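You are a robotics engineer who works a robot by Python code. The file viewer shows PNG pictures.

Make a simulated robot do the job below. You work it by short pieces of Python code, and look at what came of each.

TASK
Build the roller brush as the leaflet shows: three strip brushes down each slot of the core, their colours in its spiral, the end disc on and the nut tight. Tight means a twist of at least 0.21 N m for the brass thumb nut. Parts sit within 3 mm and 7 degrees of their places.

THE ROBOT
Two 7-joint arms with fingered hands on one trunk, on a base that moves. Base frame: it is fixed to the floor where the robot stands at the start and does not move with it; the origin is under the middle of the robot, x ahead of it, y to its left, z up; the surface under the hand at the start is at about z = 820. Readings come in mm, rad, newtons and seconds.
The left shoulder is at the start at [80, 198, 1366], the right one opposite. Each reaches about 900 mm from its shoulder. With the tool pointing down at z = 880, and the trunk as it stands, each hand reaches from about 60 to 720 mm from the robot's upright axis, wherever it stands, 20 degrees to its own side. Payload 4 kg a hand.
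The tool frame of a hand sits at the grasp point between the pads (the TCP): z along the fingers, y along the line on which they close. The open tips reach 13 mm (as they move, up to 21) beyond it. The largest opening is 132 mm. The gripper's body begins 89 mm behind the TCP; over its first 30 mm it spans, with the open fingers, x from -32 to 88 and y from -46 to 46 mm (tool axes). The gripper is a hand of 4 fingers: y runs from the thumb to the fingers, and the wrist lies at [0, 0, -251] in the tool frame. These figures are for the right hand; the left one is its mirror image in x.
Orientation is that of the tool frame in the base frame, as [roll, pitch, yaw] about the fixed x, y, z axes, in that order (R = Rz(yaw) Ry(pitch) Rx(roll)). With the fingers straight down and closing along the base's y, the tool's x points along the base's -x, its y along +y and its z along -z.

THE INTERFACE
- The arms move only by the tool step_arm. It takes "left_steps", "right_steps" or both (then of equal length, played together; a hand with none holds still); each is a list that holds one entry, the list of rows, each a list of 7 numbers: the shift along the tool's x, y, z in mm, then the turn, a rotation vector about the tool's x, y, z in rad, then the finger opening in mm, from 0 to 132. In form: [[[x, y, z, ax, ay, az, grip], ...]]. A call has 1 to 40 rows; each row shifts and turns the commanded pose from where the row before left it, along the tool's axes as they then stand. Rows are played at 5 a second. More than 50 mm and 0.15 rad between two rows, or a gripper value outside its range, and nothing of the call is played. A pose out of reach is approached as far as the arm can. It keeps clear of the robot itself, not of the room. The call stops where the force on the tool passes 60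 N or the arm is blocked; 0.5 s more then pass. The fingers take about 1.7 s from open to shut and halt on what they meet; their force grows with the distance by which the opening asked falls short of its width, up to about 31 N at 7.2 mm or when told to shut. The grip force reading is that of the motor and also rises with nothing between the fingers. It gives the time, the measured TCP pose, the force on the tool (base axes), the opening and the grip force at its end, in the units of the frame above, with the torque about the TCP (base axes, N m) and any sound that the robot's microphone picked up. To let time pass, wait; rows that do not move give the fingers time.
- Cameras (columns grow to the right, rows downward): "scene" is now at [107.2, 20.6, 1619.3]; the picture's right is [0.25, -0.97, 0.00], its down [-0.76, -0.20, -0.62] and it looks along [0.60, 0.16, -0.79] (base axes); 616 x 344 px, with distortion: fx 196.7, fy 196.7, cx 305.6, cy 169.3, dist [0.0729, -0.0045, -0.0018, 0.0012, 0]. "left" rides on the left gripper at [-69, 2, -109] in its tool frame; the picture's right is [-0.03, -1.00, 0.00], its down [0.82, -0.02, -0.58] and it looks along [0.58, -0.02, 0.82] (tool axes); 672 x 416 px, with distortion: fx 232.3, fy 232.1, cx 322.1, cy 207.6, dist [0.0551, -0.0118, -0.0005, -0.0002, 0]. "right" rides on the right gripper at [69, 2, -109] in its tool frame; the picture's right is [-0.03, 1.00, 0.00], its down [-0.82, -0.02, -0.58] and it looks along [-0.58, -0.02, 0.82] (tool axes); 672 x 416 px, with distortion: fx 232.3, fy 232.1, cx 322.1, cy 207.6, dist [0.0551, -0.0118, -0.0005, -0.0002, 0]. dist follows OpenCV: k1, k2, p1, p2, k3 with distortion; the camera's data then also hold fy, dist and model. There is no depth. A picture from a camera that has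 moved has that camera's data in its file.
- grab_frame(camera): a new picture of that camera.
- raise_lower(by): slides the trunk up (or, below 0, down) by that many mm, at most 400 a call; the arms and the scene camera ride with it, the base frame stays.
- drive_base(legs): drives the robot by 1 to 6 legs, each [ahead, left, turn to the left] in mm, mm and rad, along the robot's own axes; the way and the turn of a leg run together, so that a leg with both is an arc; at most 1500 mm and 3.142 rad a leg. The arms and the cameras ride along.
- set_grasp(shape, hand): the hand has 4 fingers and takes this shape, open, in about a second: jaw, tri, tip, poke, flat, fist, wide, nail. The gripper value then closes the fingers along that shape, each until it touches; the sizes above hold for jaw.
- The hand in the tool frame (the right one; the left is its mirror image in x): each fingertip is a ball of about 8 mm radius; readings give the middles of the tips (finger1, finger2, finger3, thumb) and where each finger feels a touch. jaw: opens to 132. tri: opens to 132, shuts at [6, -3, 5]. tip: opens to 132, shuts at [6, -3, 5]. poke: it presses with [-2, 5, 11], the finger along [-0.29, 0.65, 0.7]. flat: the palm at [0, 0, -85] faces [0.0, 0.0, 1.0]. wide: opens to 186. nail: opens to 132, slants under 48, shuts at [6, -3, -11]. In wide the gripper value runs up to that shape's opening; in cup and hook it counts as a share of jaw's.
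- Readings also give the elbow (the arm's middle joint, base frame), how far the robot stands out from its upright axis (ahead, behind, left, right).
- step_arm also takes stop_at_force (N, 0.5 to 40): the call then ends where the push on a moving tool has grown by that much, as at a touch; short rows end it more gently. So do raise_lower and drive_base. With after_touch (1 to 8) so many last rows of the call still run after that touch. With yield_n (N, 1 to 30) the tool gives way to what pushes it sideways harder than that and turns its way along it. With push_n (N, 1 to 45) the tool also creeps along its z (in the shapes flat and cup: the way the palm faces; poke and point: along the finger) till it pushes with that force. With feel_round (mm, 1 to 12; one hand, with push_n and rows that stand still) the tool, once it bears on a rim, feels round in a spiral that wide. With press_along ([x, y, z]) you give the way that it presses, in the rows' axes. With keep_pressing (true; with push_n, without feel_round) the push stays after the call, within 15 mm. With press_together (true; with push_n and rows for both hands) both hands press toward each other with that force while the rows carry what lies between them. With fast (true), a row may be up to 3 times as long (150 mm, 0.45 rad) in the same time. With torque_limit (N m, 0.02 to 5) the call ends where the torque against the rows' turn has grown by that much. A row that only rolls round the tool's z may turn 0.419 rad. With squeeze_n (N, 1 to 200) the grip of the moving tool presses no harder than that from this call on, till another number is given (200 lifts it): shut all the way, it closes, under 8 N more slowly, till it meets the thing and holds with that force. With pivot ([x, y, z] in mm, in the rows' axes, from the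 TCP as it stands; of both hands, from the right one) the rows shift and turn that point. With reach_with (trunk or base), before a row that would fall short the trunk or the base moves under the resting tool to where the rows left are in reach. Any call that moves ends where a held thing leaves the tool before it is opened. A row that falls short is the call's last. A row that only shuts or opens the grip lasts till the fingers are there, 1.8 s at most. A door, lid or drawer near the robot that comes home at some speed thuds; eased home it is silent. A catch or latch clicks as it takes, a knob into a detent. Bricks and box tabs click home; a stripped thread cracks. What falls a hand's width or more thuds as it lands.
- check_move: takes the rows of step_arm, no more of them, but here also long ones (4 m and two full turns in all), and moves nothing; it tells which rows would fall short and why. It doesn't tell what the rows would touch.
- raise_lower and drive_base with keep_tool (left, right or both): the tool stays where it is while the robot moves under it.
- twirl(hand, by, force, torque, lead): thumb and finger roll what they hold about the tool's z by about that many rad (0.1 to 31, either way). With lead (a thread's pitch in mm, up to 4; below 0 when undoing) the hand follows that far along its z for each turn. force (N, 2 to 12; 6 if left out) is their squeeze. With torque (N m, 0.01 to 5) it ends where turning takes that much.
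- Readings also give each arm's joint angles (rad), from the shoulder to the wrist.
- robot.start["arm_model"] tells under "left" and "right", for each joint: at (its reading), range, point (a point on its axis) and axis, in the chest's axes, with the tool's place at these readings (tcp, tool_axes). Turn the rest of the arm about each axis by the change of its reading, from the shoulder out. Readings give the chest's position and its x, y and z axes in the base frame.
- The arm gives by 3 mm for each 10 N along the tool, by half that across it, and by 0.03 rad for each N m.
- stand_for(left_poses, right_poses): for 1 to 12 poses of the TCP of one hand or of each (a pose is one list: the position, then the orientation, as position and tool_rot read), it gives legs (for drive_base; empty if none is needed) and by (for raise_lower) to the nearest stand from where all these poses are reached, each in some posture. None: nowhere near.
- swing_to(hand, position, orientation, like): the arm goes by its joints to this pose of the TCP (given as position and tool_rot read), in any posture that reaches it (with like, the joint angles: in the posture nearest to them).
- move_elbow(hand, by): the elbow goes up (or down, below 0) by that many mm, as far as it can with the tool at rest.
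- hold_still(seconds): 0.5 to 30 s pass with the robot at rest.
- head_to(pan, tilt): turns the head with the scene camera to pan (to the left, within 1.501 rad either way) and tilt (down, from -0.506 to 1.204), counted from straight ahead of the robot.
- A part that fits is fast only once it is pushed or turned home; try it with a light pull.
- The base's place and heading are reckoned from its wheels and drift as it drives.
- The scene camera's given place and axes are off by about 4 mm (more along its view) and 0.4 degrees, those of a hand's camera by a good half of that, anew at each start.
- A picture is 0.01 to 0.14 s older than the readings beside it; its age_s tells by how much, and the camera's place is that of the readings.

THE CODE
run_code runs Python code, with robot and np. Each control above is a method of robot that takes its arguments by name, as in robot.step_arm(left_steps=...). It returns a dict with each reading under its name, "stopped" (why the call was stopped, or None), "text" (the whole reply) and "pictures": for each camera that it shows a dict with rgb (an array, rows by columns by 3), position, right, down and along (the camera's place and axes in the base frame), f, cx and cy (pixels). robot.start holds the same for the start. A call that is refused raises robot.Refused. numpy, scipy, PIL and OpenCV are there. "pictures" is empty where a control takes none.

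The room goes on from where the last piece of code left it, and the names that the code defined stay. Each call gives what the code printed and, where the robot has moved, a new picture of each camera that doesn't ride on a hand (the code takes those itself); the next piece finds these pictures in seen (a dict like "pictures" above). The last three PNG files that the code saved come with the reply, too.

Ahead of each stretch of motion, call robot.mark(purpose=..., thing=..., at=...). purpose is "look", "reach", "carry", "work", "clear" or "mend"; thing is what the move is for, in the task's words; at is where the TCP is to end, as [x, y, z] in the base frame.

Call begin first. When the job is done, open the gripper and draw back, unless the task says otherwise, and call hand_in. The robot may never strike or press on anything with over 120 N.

Request:
begin()

```text
The code runs in /workdir/runs/start0.
time: 0.0
left_position: [195.3, 466.6, 984.0]
left_tool_rot: [3.141, -0.002, -3.141]
left_ft_force: [0.7, -0.1, 0.2]
left_ft_torque: [-0.02, -0.02, 0.01]
left_gripper_width: 132.1
left_grip_force: 0.0
left_shape: jaw
left_fingertips: [[-18.3, 72.9, 4.5], [18.4, 73.7, 4.3], [18.1, -74.0, 4.8], [-18.4, -73.9, 4.6]]
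left_joint angles: [1.173, -0.813, 1.408, 1.447, 1.913, 2.791, 2.309]
left_elbow: [82.0, 199.2, 1129.8]
right_position: [636.7, -21.7, 1060.0]
right_tool_rot: [-3.141, 0.001, -3.14]
right_ft_force: [0.6, -0.1, 0.0]
right_ft_torque: [-0.01, 0.0, 0.01]
right_gripper_width: 132.2
right_grip_force: 0.1
right_shape: jaw
right_fingertips: [[17.7, 74.0, 4.9], [-17.8, 74.2, 4.8], [-18.0, -74.5, 5.1], [17.9, -74.6, 5.4]]
right_joint angles: [-0.305, 0.77, 0.464, 0.75, 2.061, 2.62, 0.796]
right_elbow: [351.8, -109.3, 1223.1]
trunk travel left (down, up): [-775.0, 65.0]
robot x, y, heading: [1.9, 0.6, 0.0]
stands out: [698.0, 275.0, 549.0, 282.0]
chest position: [2.2, 1.8, 1364.3]
chest axes: [[1.0, 0.0, -0.0021], [0.0, 1.0, -0.0009], [0.0021, 0.0009, 1.0]]
head pan, tilt: [0.253, 0.901]
at 0 s; pictures: scene
```

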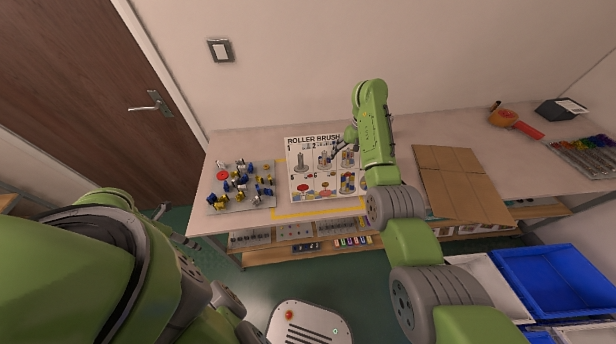

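```python
import numpy as np, cv2
from PIL import Image
print(robot.start.keys())
def save(p,name,scale=2,crop=None):
    im=Image.fromarray(p['rgb'])
    if crop: im=im.crop(crop)
    im=im.resize((int(im.width*scale),int(im.height*scale)),Image.LANCZOS); im.save(name)
for c in ['scene','left','right']:
    r=robot.grab_frame(camera=c)
    p=r['pictures'][c]
    print(c,{k:v for k,v in p.items() if k!='rgb'})
    globals()['p_'+c]=p
    save(p,c+'.png',2)
print(r['text'])
print(robot.start['arm_model'])
```

```text
dict_keys(['stopped', 'text', 'time', 'left_position', 'left_tool_rot', 'left_ft_force', 'left_ft_torque', 'left_gripper_width', 'left_grip_force', 'left_shape', 'left_fingertips', 'left_joint angles', 'left_elbow', 'right_position', 'right_tool_rot', 'right_ft_force', 'right_ft_torque', 'right_gripper_width', 'right_grip_force', 'right_shape', 'right_fingertips', 'right_joint angles', 'right_elbow', 'trunk travel left (down, up)', 'robot x, y, heading', 'stands out', 'chest position', 'chest axes', 'head pan, tilt', 'pictures', 'arm_model'])
scene {'position': array([ 107.2,   20.6, 1619.3]), 'right': array([ 2.509e-01, -9.680e-01,  4.000e-04]), 'down': array([-0.7599, -0.1972, -0.6194]), 'along': array([ 0.5997,  0.1551, -0.7851]), 'f': 196.7, 'cx': 305.6, 'cy': 169.3, 'fy': 196.7, 'dist': array([ 0.0729, -0.0045, -0.0018,  0.0012,  0.    ]), 'model': 'radial', 'age_s': 0.037}
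left {'position': array([ 262.9,  467.4, 1094.3]), 'right': array([ 2.470e-02, -9.997e-01, -6.000e-04]), 'down': array([-0.8159, -0.0205,  0.5779]), 'along': array([-0.5777, -0.0139, -0.8162]), 'f': 232.3, 'cx': 322.1, 'cy': 207.6, 'fy': 232.1, 'dist': array([ 0.0551, -0.0118, -0.0005, -0.0002,  0.    ]), 'model': 'radial', 'age_s': 0.029}
right {'position': array([ 567.8,  -20. , 1168.6]), 'right': array([ 0.0253,  0.9997, -0.0016]), 'down': array([ 0.8162, -0.0197,  0.5775]), 'along': array([ 0.5773, -0.0159, -0.8164]), 'f': 232.3, 'cx': 322.1, 'cy': 207.6, 'fy': 232.1, 'dist': array([ 0.0551, -0.0118, -0.0005, -0.0002,  0.    ]), 'model': 'radial', 'age_s': 0.031}
taken
{'left': {'at': [1.17338, -0.81297, 1.40883, 1.44688, 1.91253, 2.79078, 2.30942], 'range': [[-1.8675, 1.8675], [-1.15192, 2.16421], [-0.45379, 1.65806], [0.03491, 2.56563], [-2.86234, 2.86234], [-2.86234, 2.86234], [-3.00197, 3.00197]], 'point': [[77.0, 196.2, 100.5], [77.2, 196.3, 0.5], [30.2, 83.9, -115.1], [78.5, 198.4, -233.7], [118.4, 293.7, -221.3], [189.8, 464.0, -126.6], [190.0, 464.1, -196.6]], 'axis': [[-0.0021, -0.0009, 1.0], [0.922, -0.3871, 0.0016], [0.922, -0.3871, 0.0016], [0.922, -0.3871, 0.0016], [-0.3438, -0.8209, -0.456], [-0.5846, -0.6409, 0.4976], [-0.0032, -0.0011, 1.0]], 'slides': [False, False, False, False, False, False, False], 'tcp': [190.6, 464.3, -378.0], 'tool_axes': [[-1.0, -0.0001, -0.0032], [-0.0001, 1.0, 0.0011], [0.0032, 0.0011, -1.0]]}, 'right': {'at': [-0.30543, 0.76899, 0.46391, 0.75049, 2.06158, 2.61939, 0.79639], 'range': [[-1.8675, 1.8675], [-1.15192, 2.16421], [-0.45379, 1.65806], [0.03491, 2.56563], [-2.86234, 2.86234], [-2.86234, 2.86234], [-3.00197, 3.00197]], 'point': [[77.0, -198.9, 100.2], [77.2, -198.8, 0.1], [188.8, -163.6, -120.3], [351.4, -112.3, -141.6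], [450.4, -81.1, -135.2], [631.5, -24.0, -51.5], [631.7, -23.9, -121.5]], 'axis': [[0.0021, 0.0009, -1.0], [0.3007, -0.9537, -0.0003], [0.3007, -0.9537, -0.0003], [0.3007, -0.9537, -0.0003], [0.8728, 0.2751, 0.4032], [0.6074, 0.6196, -0.4972], [0.0034, 0.0015, -1.0]], 'slides': [False, False, False, False, False, False, False], 'tcp': [632.4, -23.6, -302.9], 'tool_axes': [[-1.0, 0.0003, -0.0034], [0.0003, 1.0, 0.0015], [0.0034, 0.0015, -1.0]]}}
at 0 s; pictures: scene.png, left.png, right.png
```

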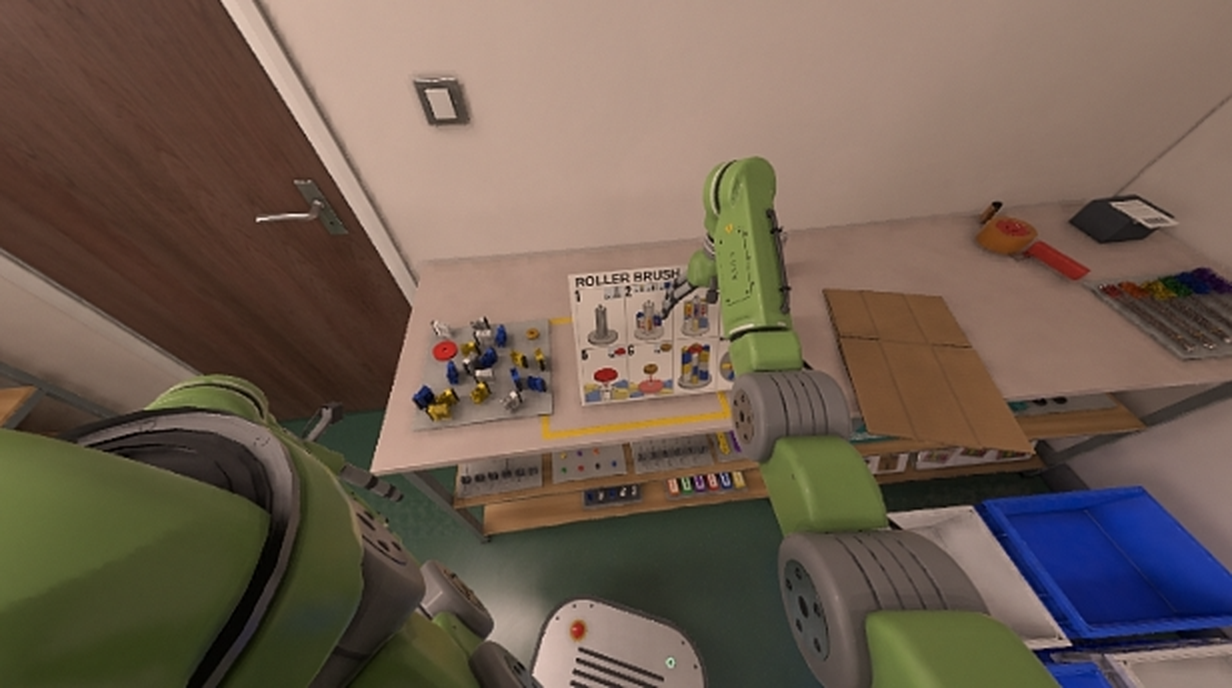

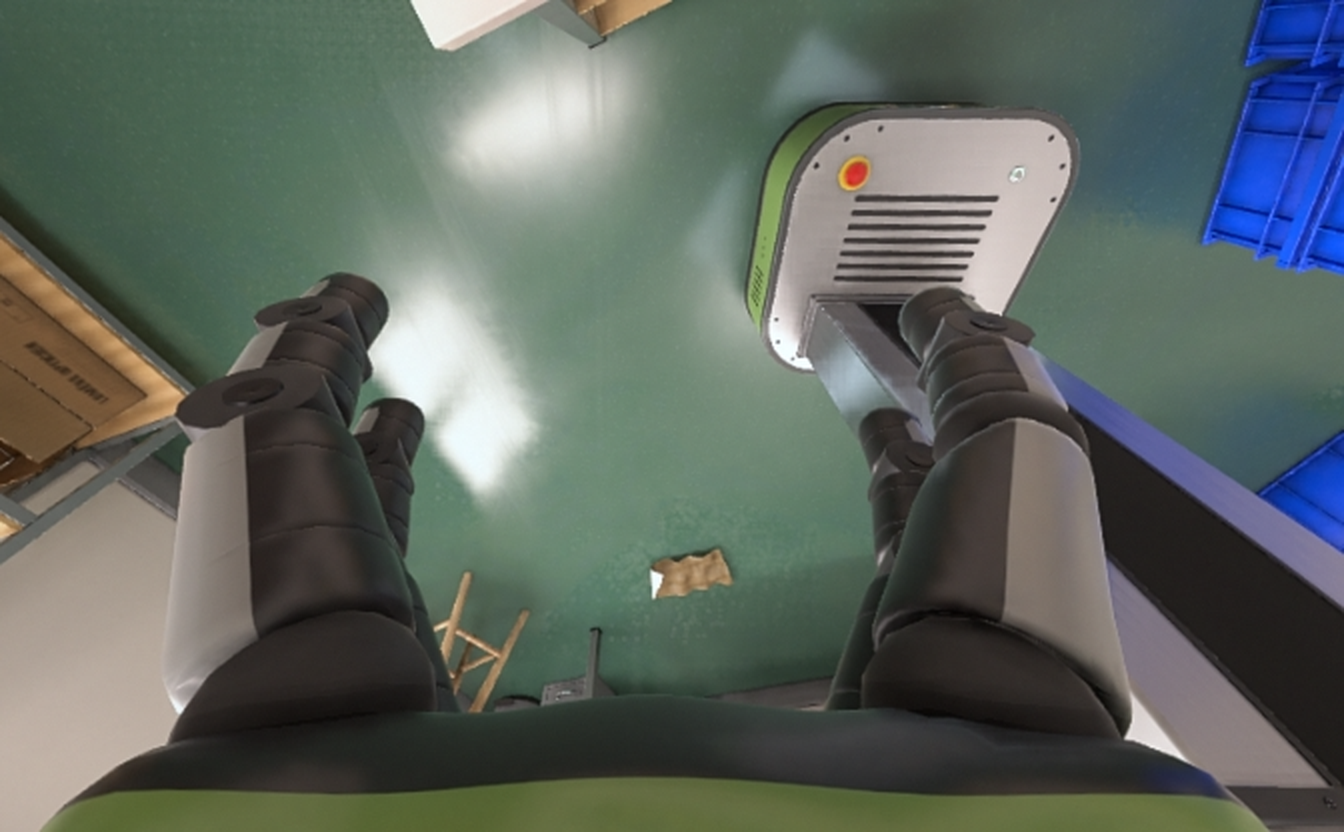

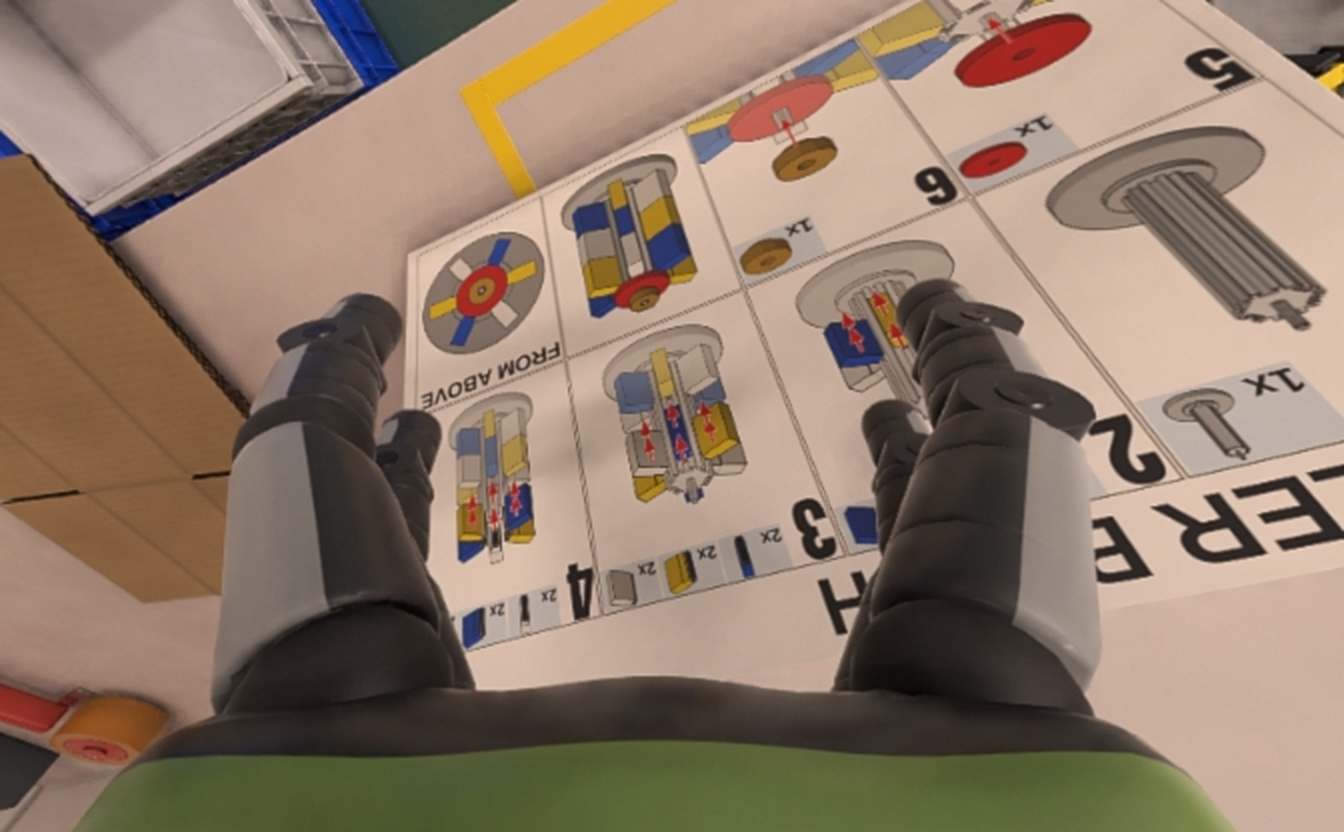

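```python
def proj(p,P):
    P=np.asarray(P,float); sh=P.shape[:-1]
    d=P.reshape(-1,3)-p['position']
    X=d@p['right'];Y=d@p['down'];Z=d@p['along']
    Z=np.where(Z<1e-3,1e-3,Z)
    x=X/Z;y=Y/Z;k1,k2,p1,p2,k3=p['dist'];r2=x*x+y*y
    r2c=np.minimum(r2,5.0)
    f=1+k1*r2c+k2*r2c**2+k3*r2c**3
    xd=x*f+2*p1*x*y+p2*(r2+2*x*x); yd=y*f+p1*(r2+2*y*y)+2*p2*x*y
    return np.stack([p['f']*xd+p['cx'],p['fy']*yd+p['cy']],-1).reshape(sh+(2,))
def ray(p,u,v):
    K=np.array([[p['f'],0,p['cx']],[0,p['fy'],p['cy']],[0,0,1]])
    xy=cv2.undistortPointsIter(np.array([[[u,v]]],float),K,np.array(p['dist'],float),None,None,(3,50,1e-9))[0,0]
    d=xy[0]*p['right']+xy[1]*p['down']+p['along']
    return d/np.linalg.norm(d)
def onz(p,u,v,z):
    d=ray(p,u,v); return p['position']+d*(z-p['position'][2])/d[2]
def rect(p,x0,x1,y0,y1,z,s,name=None,grid=50):
    # up = +x, right = -y
    xs=np.arange(x1,x0,-1/s); ys=np.arange(y1,y0,-1/s)
    X,Y=np.meshgrid(xs,ys,indexing='ij')
    uv=proj(p,np.stack([X,Y,np.full_like(X,z)],-1)).astype(np.float32)
    im=cv2.remap(p['rgb'],uv[...,0],uv[...,1],cv2.INTER_CUBIC)
    im=np.ascontiguousarray(im)
    if grid:
        for x in np.arange(np.ceil(x0/grid)*grid,x1,grid):
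            r=int((x1-x)*s); cv2.line(im,(0,r),(12,r),(0,255,255),1); cv2.putText(im,str(int(x)),(14,r+4),0,0.4,(0,255,255),1)
        for y in np.arange(np.ceil(y0/grid)*grid,y1,grid):
            c=int((y1-y)*s); cv2.line(im,(c,0),(c,12),(0,255,255),1); cv2.putText(im,str(int(y)),(c-12,24),0,0.4,(0,255,255),1)
    if name: Image.fromarray(im).save(name)
    return im
rect(p_right,450,950,-350,300,820,2.2,'a.png')
rect(p_scene,400,1100,-400,750,820,1.3,'b.png')
save(p_scene,'c.png',6,(190,120,400,240))
```

```text
at 0 s; pictures: a.png, b.png, c.png
```

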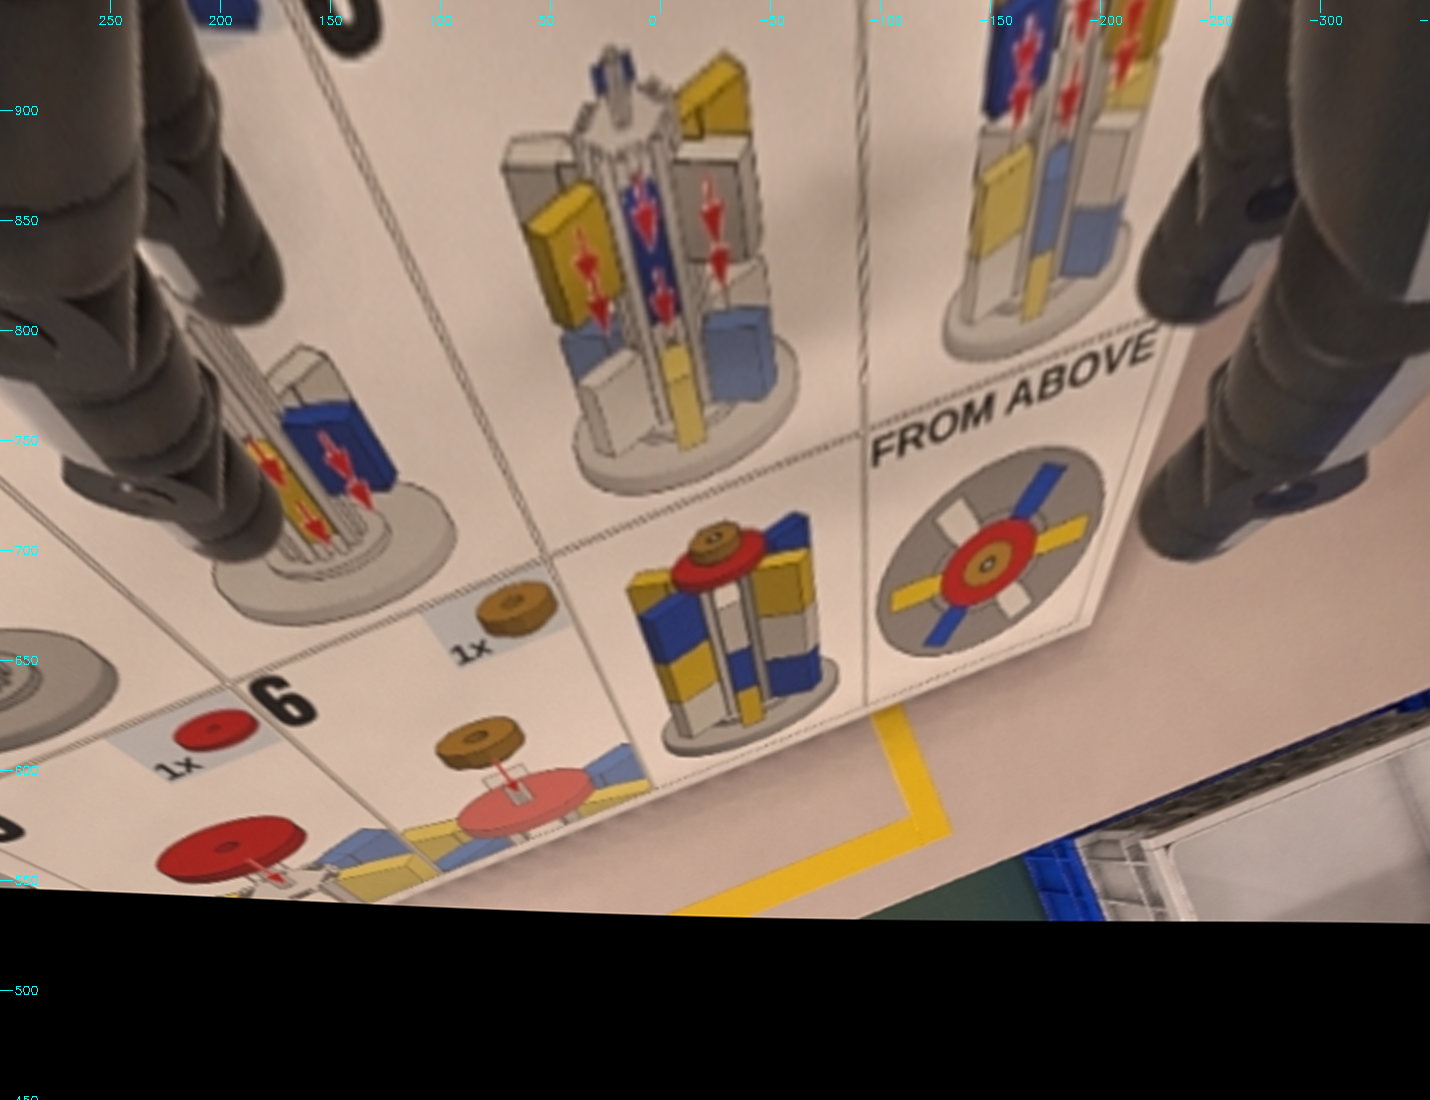

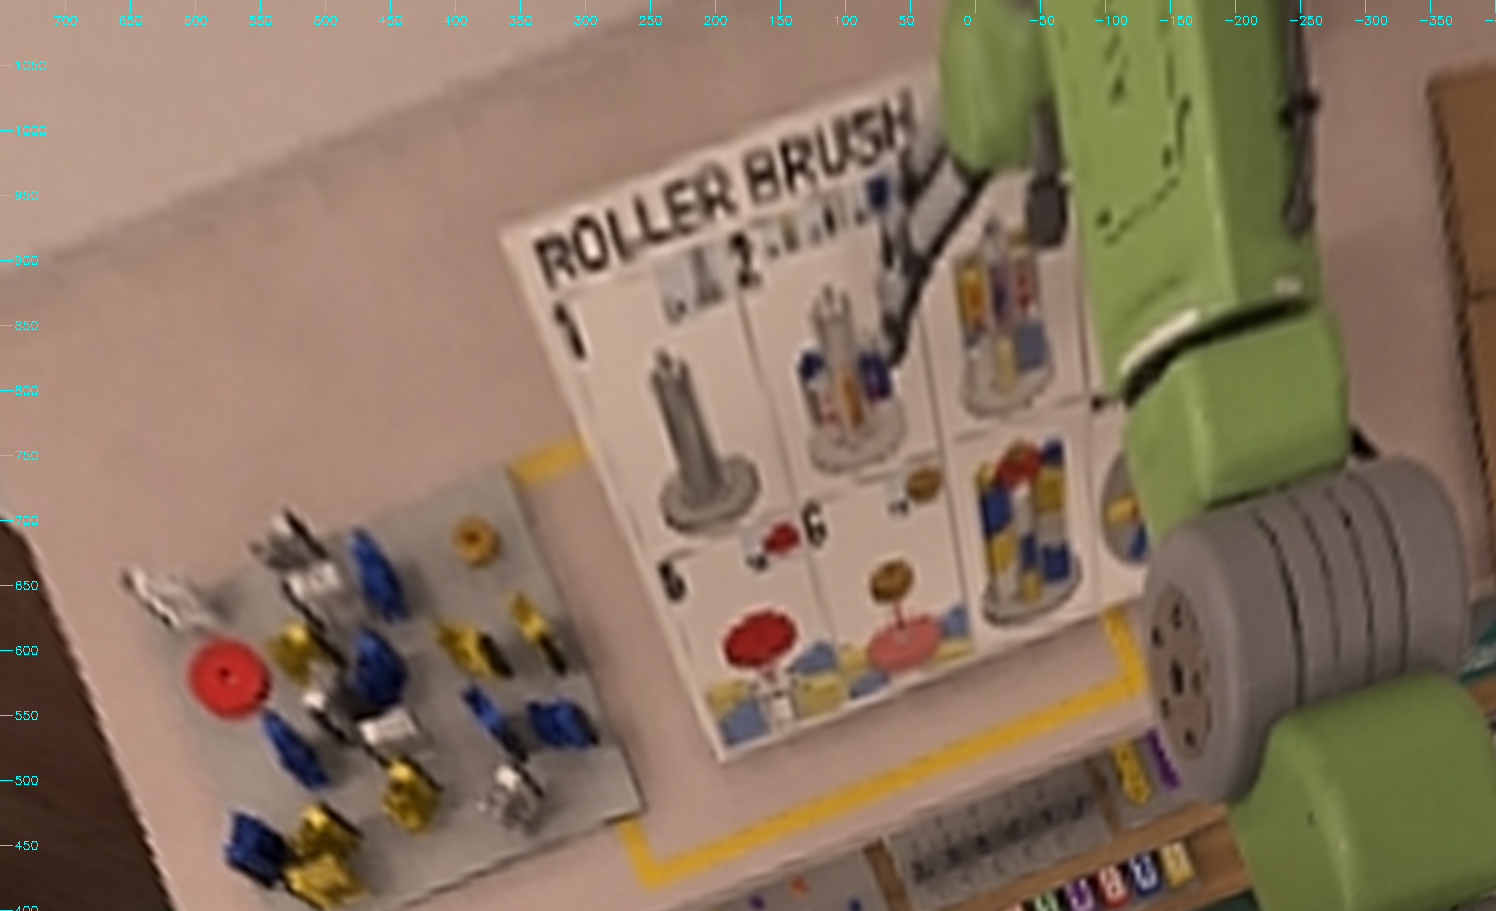

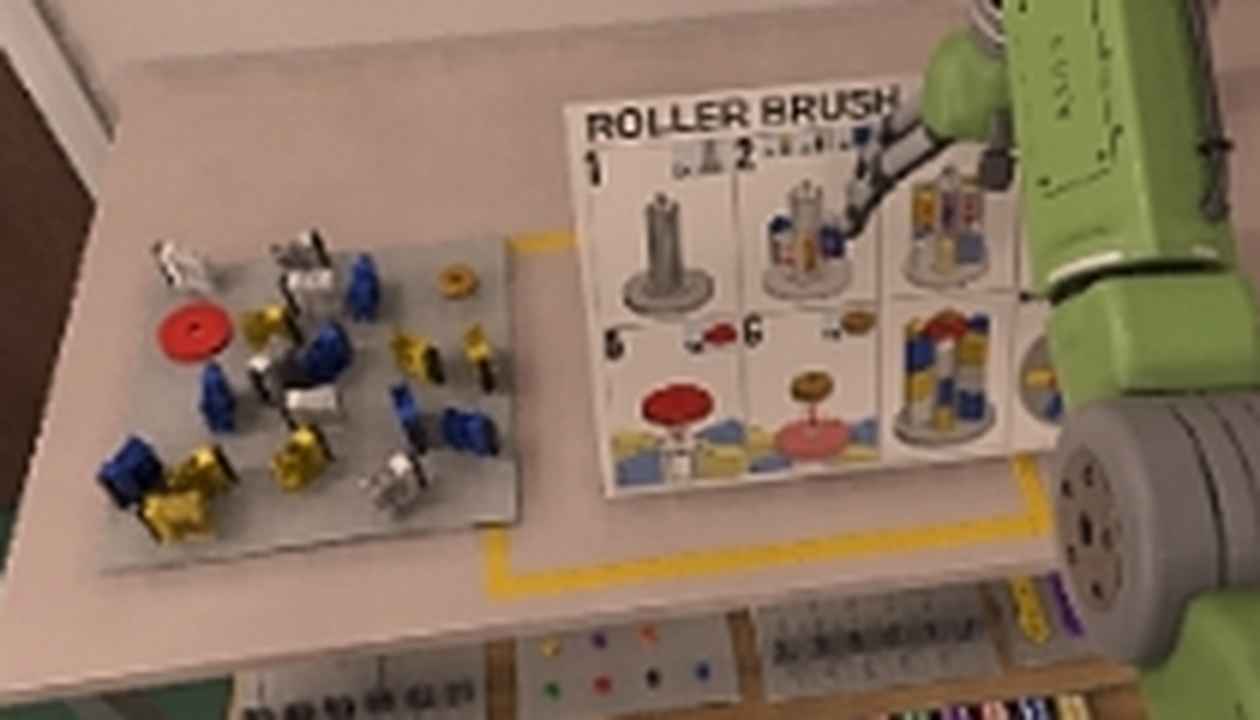

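```python
save(p_scene,'a.png',7,(320,60,500,220))
save(p_scene,'b.png',4,(160,180,500,344))
im=Image.fromarray(p_right['rgb']).rotate(180).resize((672*3,416*3),Image.LANCZOS); im.save('c.png')
```

```text
at 0 s; pictures: a.png, b.png
```

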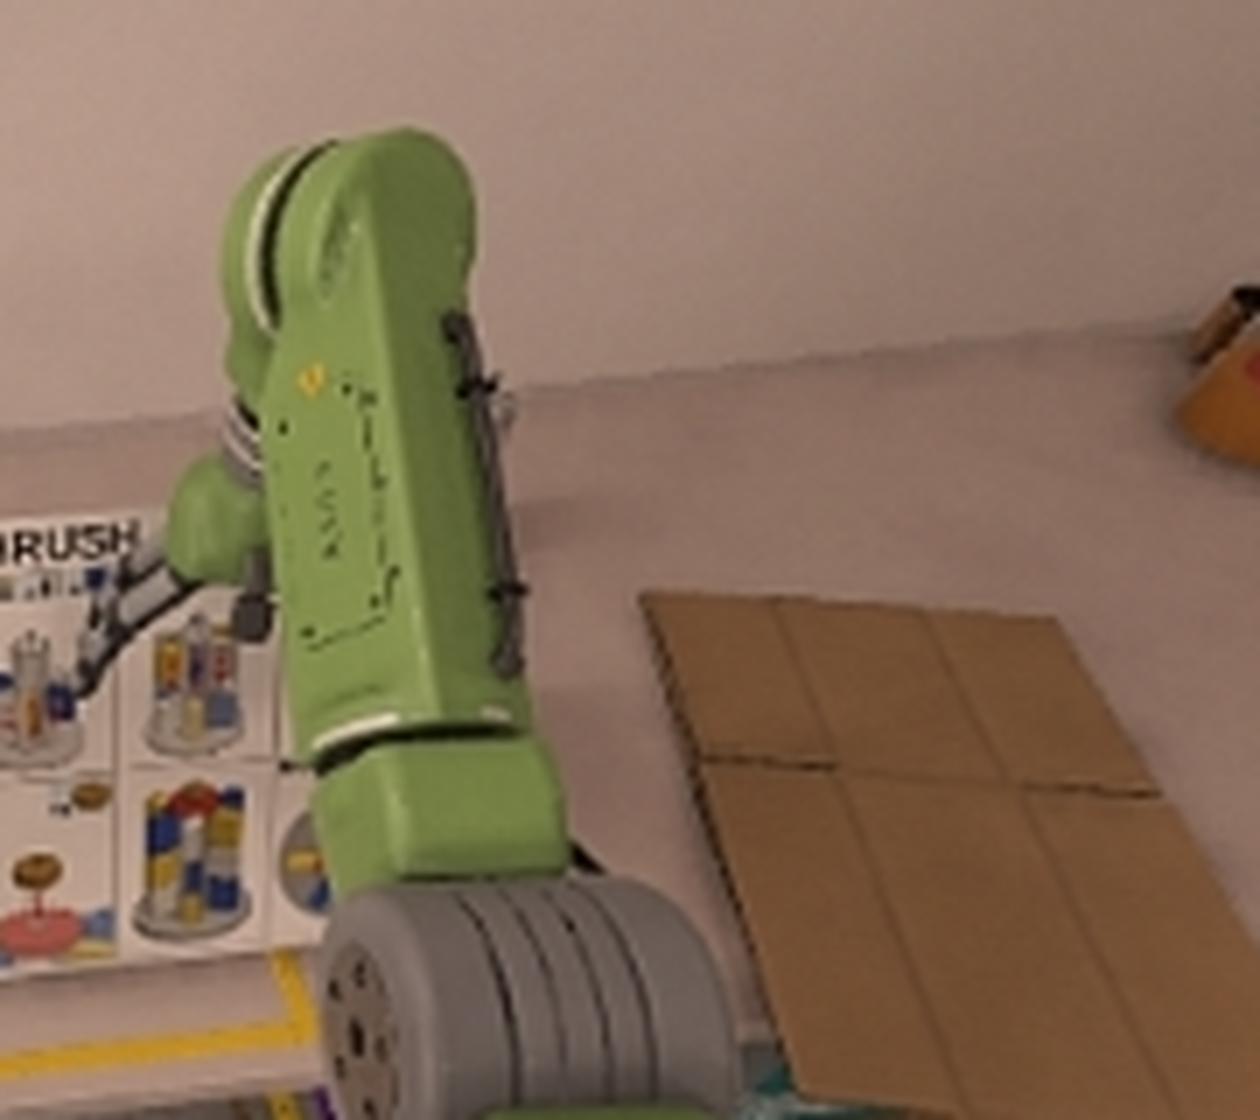

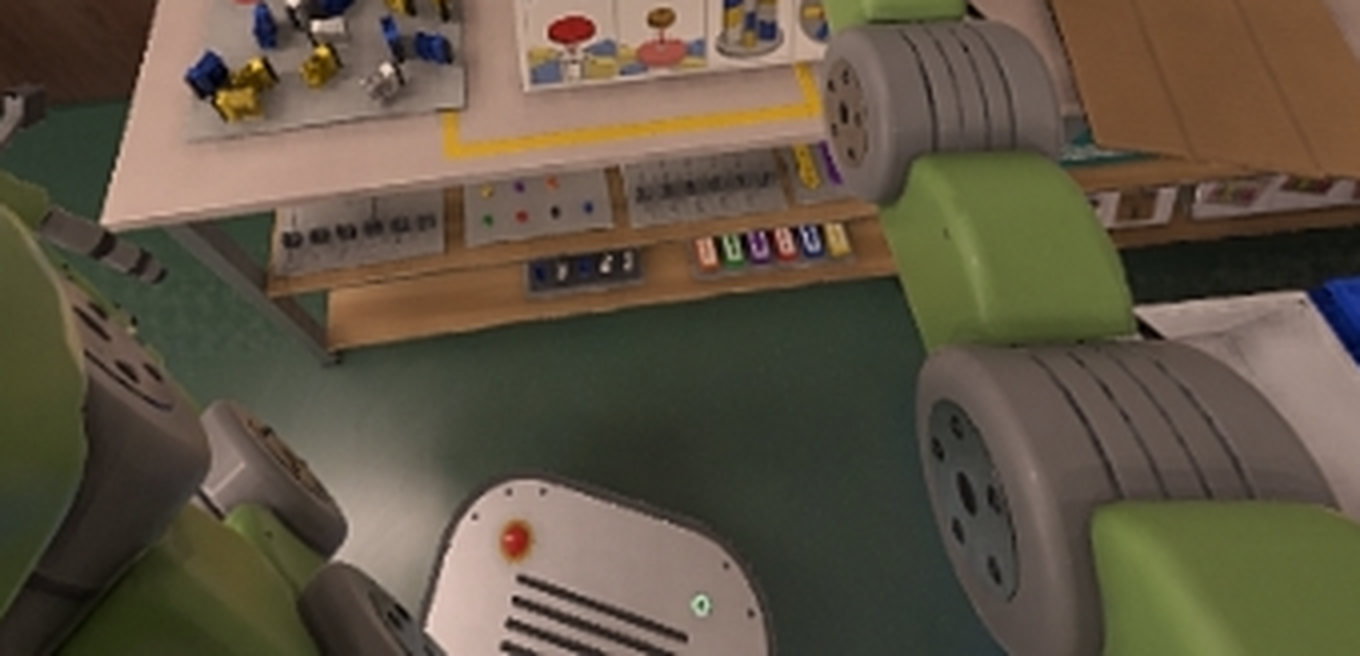

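```python
for uv in [(392,119),(392,135),(385,140),(210,131),(185,236),(420,112),(412,145),(429,209),(207,215),(276,207),(275,160)]:
    print(uv,onz(p_scene,*uv,820).round(),onz(p_scene,*uv,980).round())
Image.fromarray(p_right['rgb'][::-1,::-1]).resize((672*2,416*2),Image.LANCZOS).save('c.png')
```

```text
(392, 119) [1247. -249.  820.] [1019. -195.  980.]
(392, 135) [1094. -249.  820.] [ 896. -195.  980.]
(385, 140) [1041. -211.  820.] [ 854. -164.  980.]
(210, 131) [856. 805. 820.] [706. 648. 980.]
(185, 236) [268. 559. 820.] [236. 451. 980.]
(420, 112) [1359. -418.  820.] [1108. -330.  980.]
(412, 145) [1034. -354.  820.] [ 848. -279.  980.]
(429, 209) [ 639. -396.  820.] [ 532. -313.  980.]
(207, 215) [368. 526. 820.] [316. 425. 980.]
(276, 207) [476. 253. 820.] [402. 206. 980.]
(275, 160) [738. 353. 820.] [612. 287. 980.]
at 0 s; pictures: c.png
```

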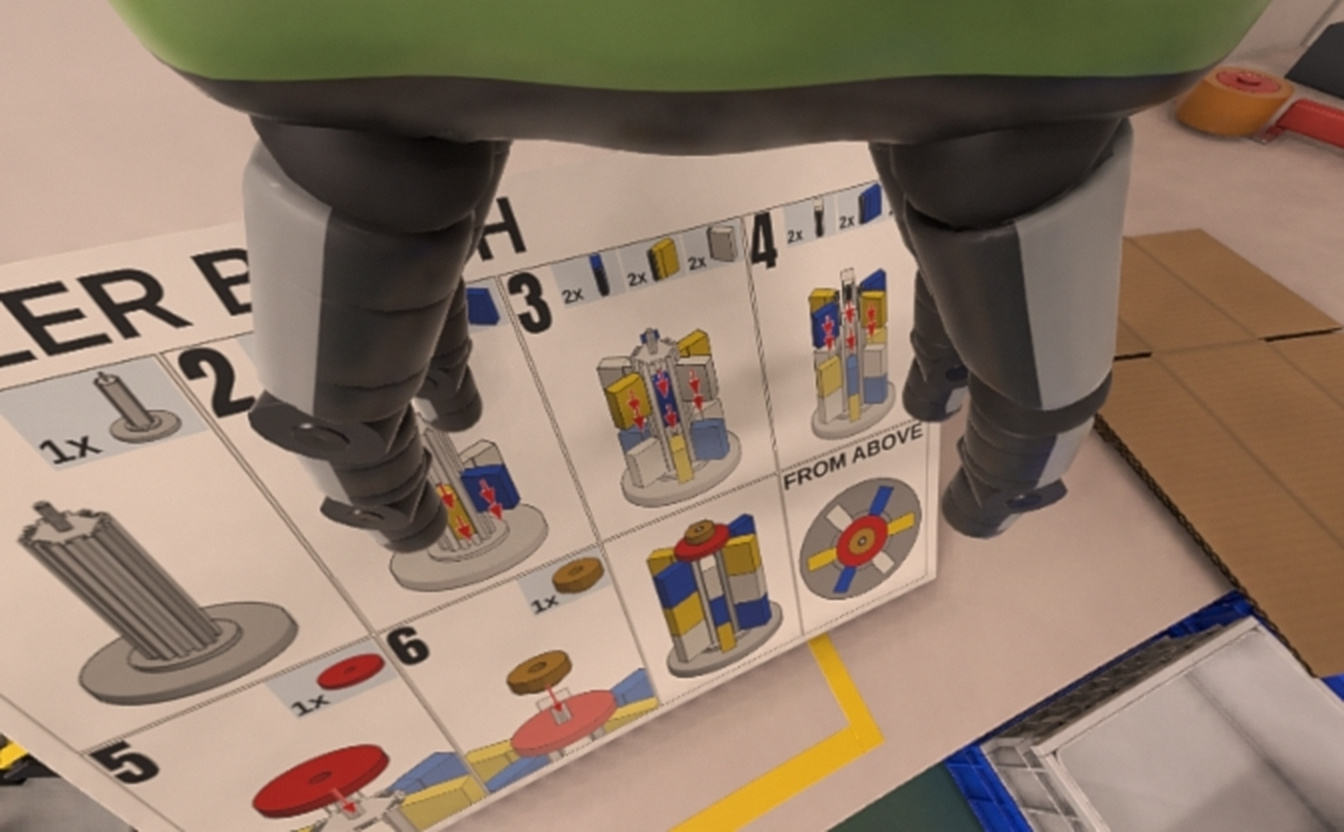

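```python
def tri(obs):
    A=np.zeros((3,3));b=np.zeros(3)
    for p,u,v in obs:
        d=ray(p,u,v);M=np.eye(3)-np.outer(d,d);A+=M;b+=M@p['position']
    X=np.linalg.solve(A,b)
    return X,[np.round(proj(p,X)-[u,v],1) for p,u,v in obs]
def R(u,v): return (p_right,671.5-u/2,415.5-v/2)   # coords in rotated 2x picture
def S(u,v): return (p_scene,190+u/6-0.5,120+v/6-0.5)
for n,a,b in [('2',R(215,380),S(744,155)),('5',R(122,768),S(613,345)),('6',R(405,647),S(752,332)),('disc5',R(320,778),S(678,404)),('nut6',R(540,670),S(812,386)),('H',R(500,228),S(888,103)),('stud1',R(48,508),S(662,197)),('B',R(232,280),S(772,112))]:
    print(n,*tri([a,b]))
```

```text
2 [ 671.88588557  133.44884082 1047.77230149] [array([0.2, 0.8]), array([-0. ,  0.1])]
5 [573.01643189 202.4504758  935.18147819] [array([0.9, 0.9]), array([0.1, 0.2])]
6 [609.98120552 109.28109224 935.46429923] [array([0.1, 0.1]), array([0., 0.])]
disc5 [565.50544349 153.28279445 890.0712061 ] [array([-0.1, -0.1]), array([-0., -0.])]
nut6 [604.07327156  60.78664184 892.61050029] [array([0.1, 0. ]), array([0., 0.])]
H [ 721.14579996   46.17984736 1070.78040419] [array([-0.3,  1.1]), array([-0.1,  0.2])]
stud1 [ 639.40226211  182.74331825 1025.92985413] [array([0.7, 1.4]), array([0. , 0.2])]
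B [ 691.82709141  119.80802582 1071.83163428] [array([0.2, 1.5]), array([-0.1,  0.2])]
at 0 s; pictures: none, as the robot has not moved
```

```python
from scipy.spatial.transform import Rotation as Rot
st=dict(robot.start)
def upd(r):
    global st
    for k,v in r.items():
        if k!='pictures': st[k]=v
    return r
def pose(h): return np.array(st[h+'_position'],float), Rot.from_euler('xyz',st[h+'_tool_rot']).as_matrix()
def Rz(a): return Rot.from_euler('z',a).as_matrix()
RD=np.diag([-1.,1,-1])
def down(yaw): return Rz(yaw)@RD
def rows_from(P0,R0,seq):
    rows=[];P,Rm=P0,R0
    for Pn,Rn,g in seq:
        rows.append([*map(float,Rm.T@(Pn-P)),*map(float,Rot.from_matrix(Rm.T@Rn).as_rotvec()),float(g)])
        P,Rm=Pn,Rn
    return rows
def line(P0,R0,g0,P1,R1,g1,v=45,w=0.14,nmin=1):
    P1=np.array(P1,float);rv=Rot.from_matrix(R0.T@R1).as_rotvec()
    n=max(nmin,int(np.ceil(max(np.linalg.norm(P1-P0)/v,np.linalg.norm(rv)/w))))
    return [(P0+(P1-P0)*t,R0@Rot.from_rotvec(rv*t).as_matrix(),g0+(g1-g0)*t) for t in np.arange(1,n+1)/n]
def brief(r,h):
    print(h,'t',r.get('time'),'stop',r['stopped'],'pos',r[h+'_position'],'rot',r[h+'_tool_rot'],'F',r[h+'_ft_force'],'T',r[h+'_ft_torque'],'w',r[h+'_gripper_width'],'gf',r[h+'_grip_force'])
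P,Rm=pose('right')
tgt=[400,-400,1090]
rows=rows_from(P,Rm,line(P,Rm,132,tgt,down(0),132))
print(robot.check_move(right_steps=[rows])['text'])
robot.mark(purpose='look',thing='core',at=tgt)
r=upd(robot.step_arm(right_steps=[rows])); print(r['text'])
p=robot.grab_frame(camera='right')['pictures']['right']; p_r2=p
Image.fromarray(p['rgb'][::-1,::-1]).resize((672*2,416*2),Image.LANCZOS).save('c.png')
p_s2=robot.grab_frame(camera='scene')['pictures']['scene']; save(p_s2,'a.png',2.5)
```

```text
right hand would fall short: row 6, 7, 8, 9, 10 (row 6: joint 3, 6 at its end (1 is at the shoulder); short by 6.0 mm and 0.0 rad; the last pose is in reach with the trunk moved by 50.0 mm; with reach_with the robot looks for a place from which the rows are in reach)
right fingertips at the last pose, as now bent (base frame): [[380.0, -326.0, 1086.0], [416.0, -327.0, 1086.0], [416.0, -475.0, 1086.0], [380.0, -474.0, 1086.0]]
time: 1.9
left_position: [195.6, 465.7, 986.4]
left_tool_rot: [-3.141, -0.004, -3.141]
left_ft_force: [0.1, 0.4, -0.3]
left_ft_torque: [0.0, -0.03, 0.0]
left_gripper_width: 132.1
left_grip_force: 0.0
left_shape: jaw
left_fingertips: [[-18.3, 72.9, 4.5], [18.4, 73.7, 4.3], [18.1, -74.0, 4.8], [-18.4, -73.9, 4.6]]
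left_joint angles: [1.168, -0.812, 1.412, 1.442, 1.908, 2.793, 2.313]
left_elbow: [81.2, 200.7, 1130.5]
right_position: [501.7, -245.1, 1076.5]
right_tool_rot: [-3.141, -0.001, -3.14]
right_ft_force: [0.8, 0.0, -0.6]
right_ft_torque: [0.0, -0.01, 0.02]
right_gripper_width: 132.2
right_grip_force: 0.0
right_shape: jaw
right_fingertips: [[17.7, 74.0, 4.9], [-17.8, 74.2, 4.8], [-18.0, -74.5, 5.1], [17.9, -74.6, 5.4]]
right_joint angles: [0.115, -0.213, 1.653, 0.623, 1.831, 2.878, 0.145]
right_elbow: [220.5, -212.7, 1213.5]
right hand out of reach, approached as far as the arm can: row 6 (row 6: joint 3, 6 at its end (1 is at the shoulder); short by 8.0 mm and 0.0 rad)
right joints allow a turn about the tool's z of: [2.793, -3.142]
trunk travel left (down, up): [-775.0, 65.0]
robot x, y, heading: [1.9, 0.6, 0.0]
stands out: [552.0, 275.0, 549.0, 328.0]
chest position: [1.8, 1.3, 1364.3]
chest axes: [[1.0, 0.0, -0.0018], [0.0, 1.0, -0.0006], [0.0018, 0.0006, 1.0]]
head pan, tilt: [0.253, 0.901]
at 2 s; pictures: scene, c.png, a.png
```

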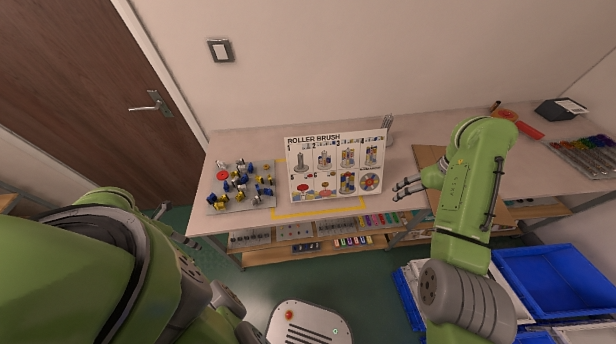

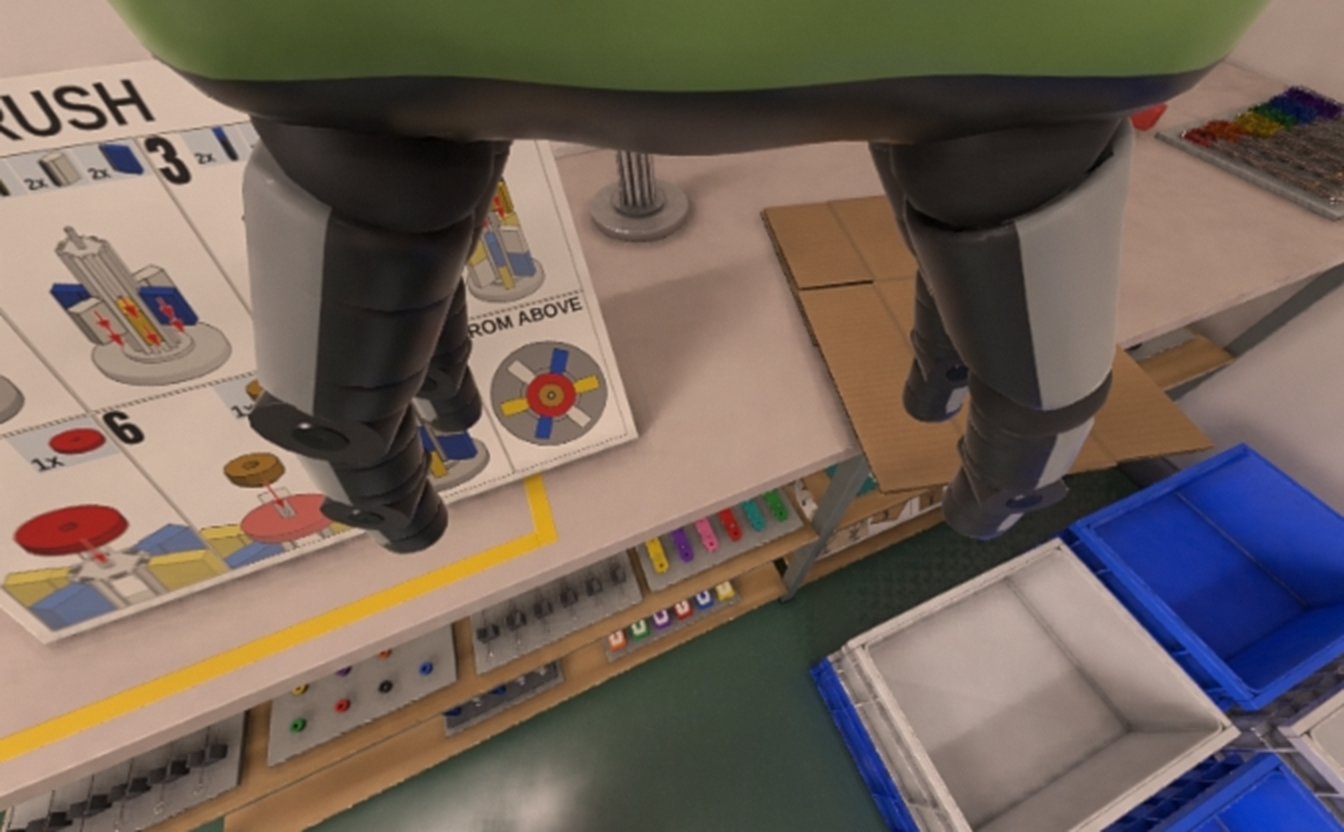

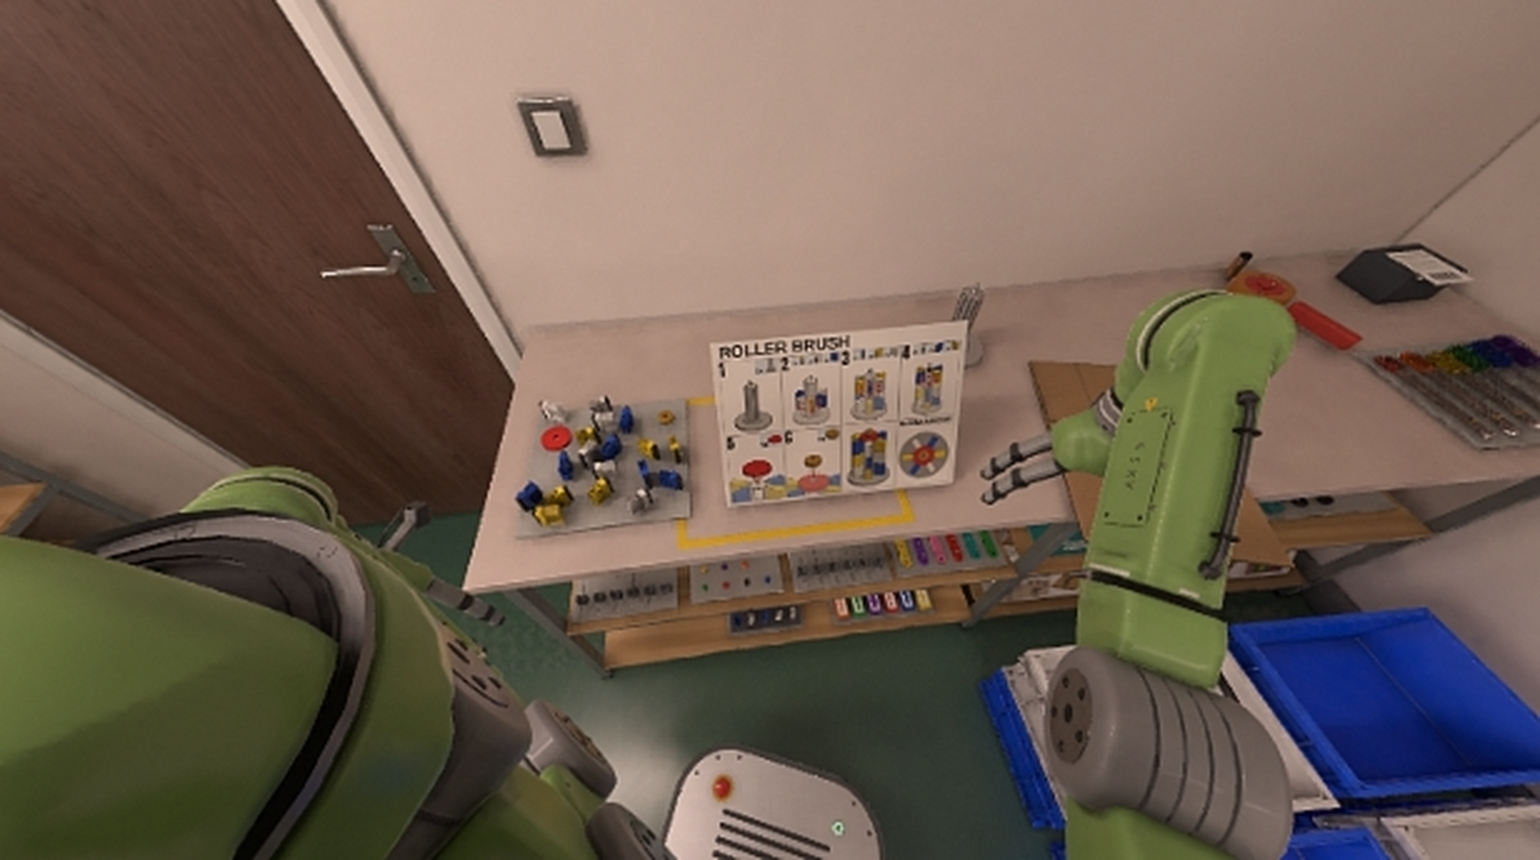

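```python
def R2(u,v): return (p_r2,671.5-u/2,415.5-v/2)
def S2(u,v): return (p_s2,u/2.5-0.5,v/2.5-0.5)
def L1(u,v): return (p_left,u/2-0.5,v/2-0.5)
print('foot',onz(*R2(639,209),828), onz(*R2(590,210),828),onz(*R2(690,208),828))
for n,a,b in [('leaf br',R2(637,437),S2(953,484)),('leaf bl',R2(47,643),S2(730,506)),('tape',R2(556,541),S2(913,521)),('leg foot',R2(783,600),S2(965,626)),('card',R2(762,210),S2(1030,363)),('clip',R2(726,592),S2(924,598)),('yel',R2(655,552),S2(903,550)),('estop',L1(854,174),S2(722,787)),('btn',L1(1017,174),S2(838,828)),('tabcorner',L1(438,50),S2(464,588)),('legfoot',L1(592,46),S2(606,676)),('bin',R2(812,668),S2(980,685)),('binw',R2(1060,540),S2(1225,625))]:
    print(n,*tri([a,b]))
save(p_s2,'a.png',10,(360,100,420,160))
Image.fromarray(p_r2['rgb'][::-1,::-1]).crop((280,65,360,130)).resize((960,780),Image.LANCZOS).save('b.png')
```

```text
foot [1024.4220612  -178.28963296  828.        ] [1022.70909133 -112.96061206  828.        ] [1025.58696205 -246.96924527  828.        ]
leaf br [ 658.52594308 -193.75100248  831.72678218] [array([0.1, 0.6]), array([-0. ,  0.2])]
leaf bl [509.97377799 190.21752597 828.73742846] [array([0.4, 2.1]), array([0. , 0.6])]
tape [ 570.07255346 -131.6288563   818.8243547 ] [array([0.4, 1.2]), array([0.1, 0.4])]
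leg foot [ 699.42568116 -443.74702188   64.90418661] [array([0.2, 0.1]), array([0.1, 0.1])]
card [1028.31373014 -347.12633565  824.01301142] [array([-0.7,  0.7]), array([-0.5,  0.2])]
clip [ 693.06598985 -300.98694468  190.66122574] [array([1.6, 1.6]), array([0.8, 1.1])]
yel [ 679.67112492 -180.03867024  477.3317923 ] [array([1. , 1.7]), array([0.4, 1. ])]
estop [147.27249068 129.3004066  245.51081395] [array([-0.1,  0.1]), array([ 0. , -0.1])]
btn [ 147.15871446 -127.83002904  242.87361582] [array([-0.3,  0.4]), array([ 0.1, -0.3])]
tabcorner [270.88809023 559.75222439 824.03958811] [array([ 0.4, -1.4]), array([-0.3,  0.2])]
legfoot [311.81198953 565.49267197 -18.6717666 ] [array([ 0.4, -1.4]), array([-0.4,  0.5])]
bin [ 571.59674609 -503.59612572   -8.41051664] [array([-0.2, -0.1]), array([-0.1, -0.1])]
binw [ 690.63989181 -825.12393998  472.67098482] [array([-5.1,  1.9]), array([-3.6,  0.4])]
at 2 s; pictures: a.png, b.png
```

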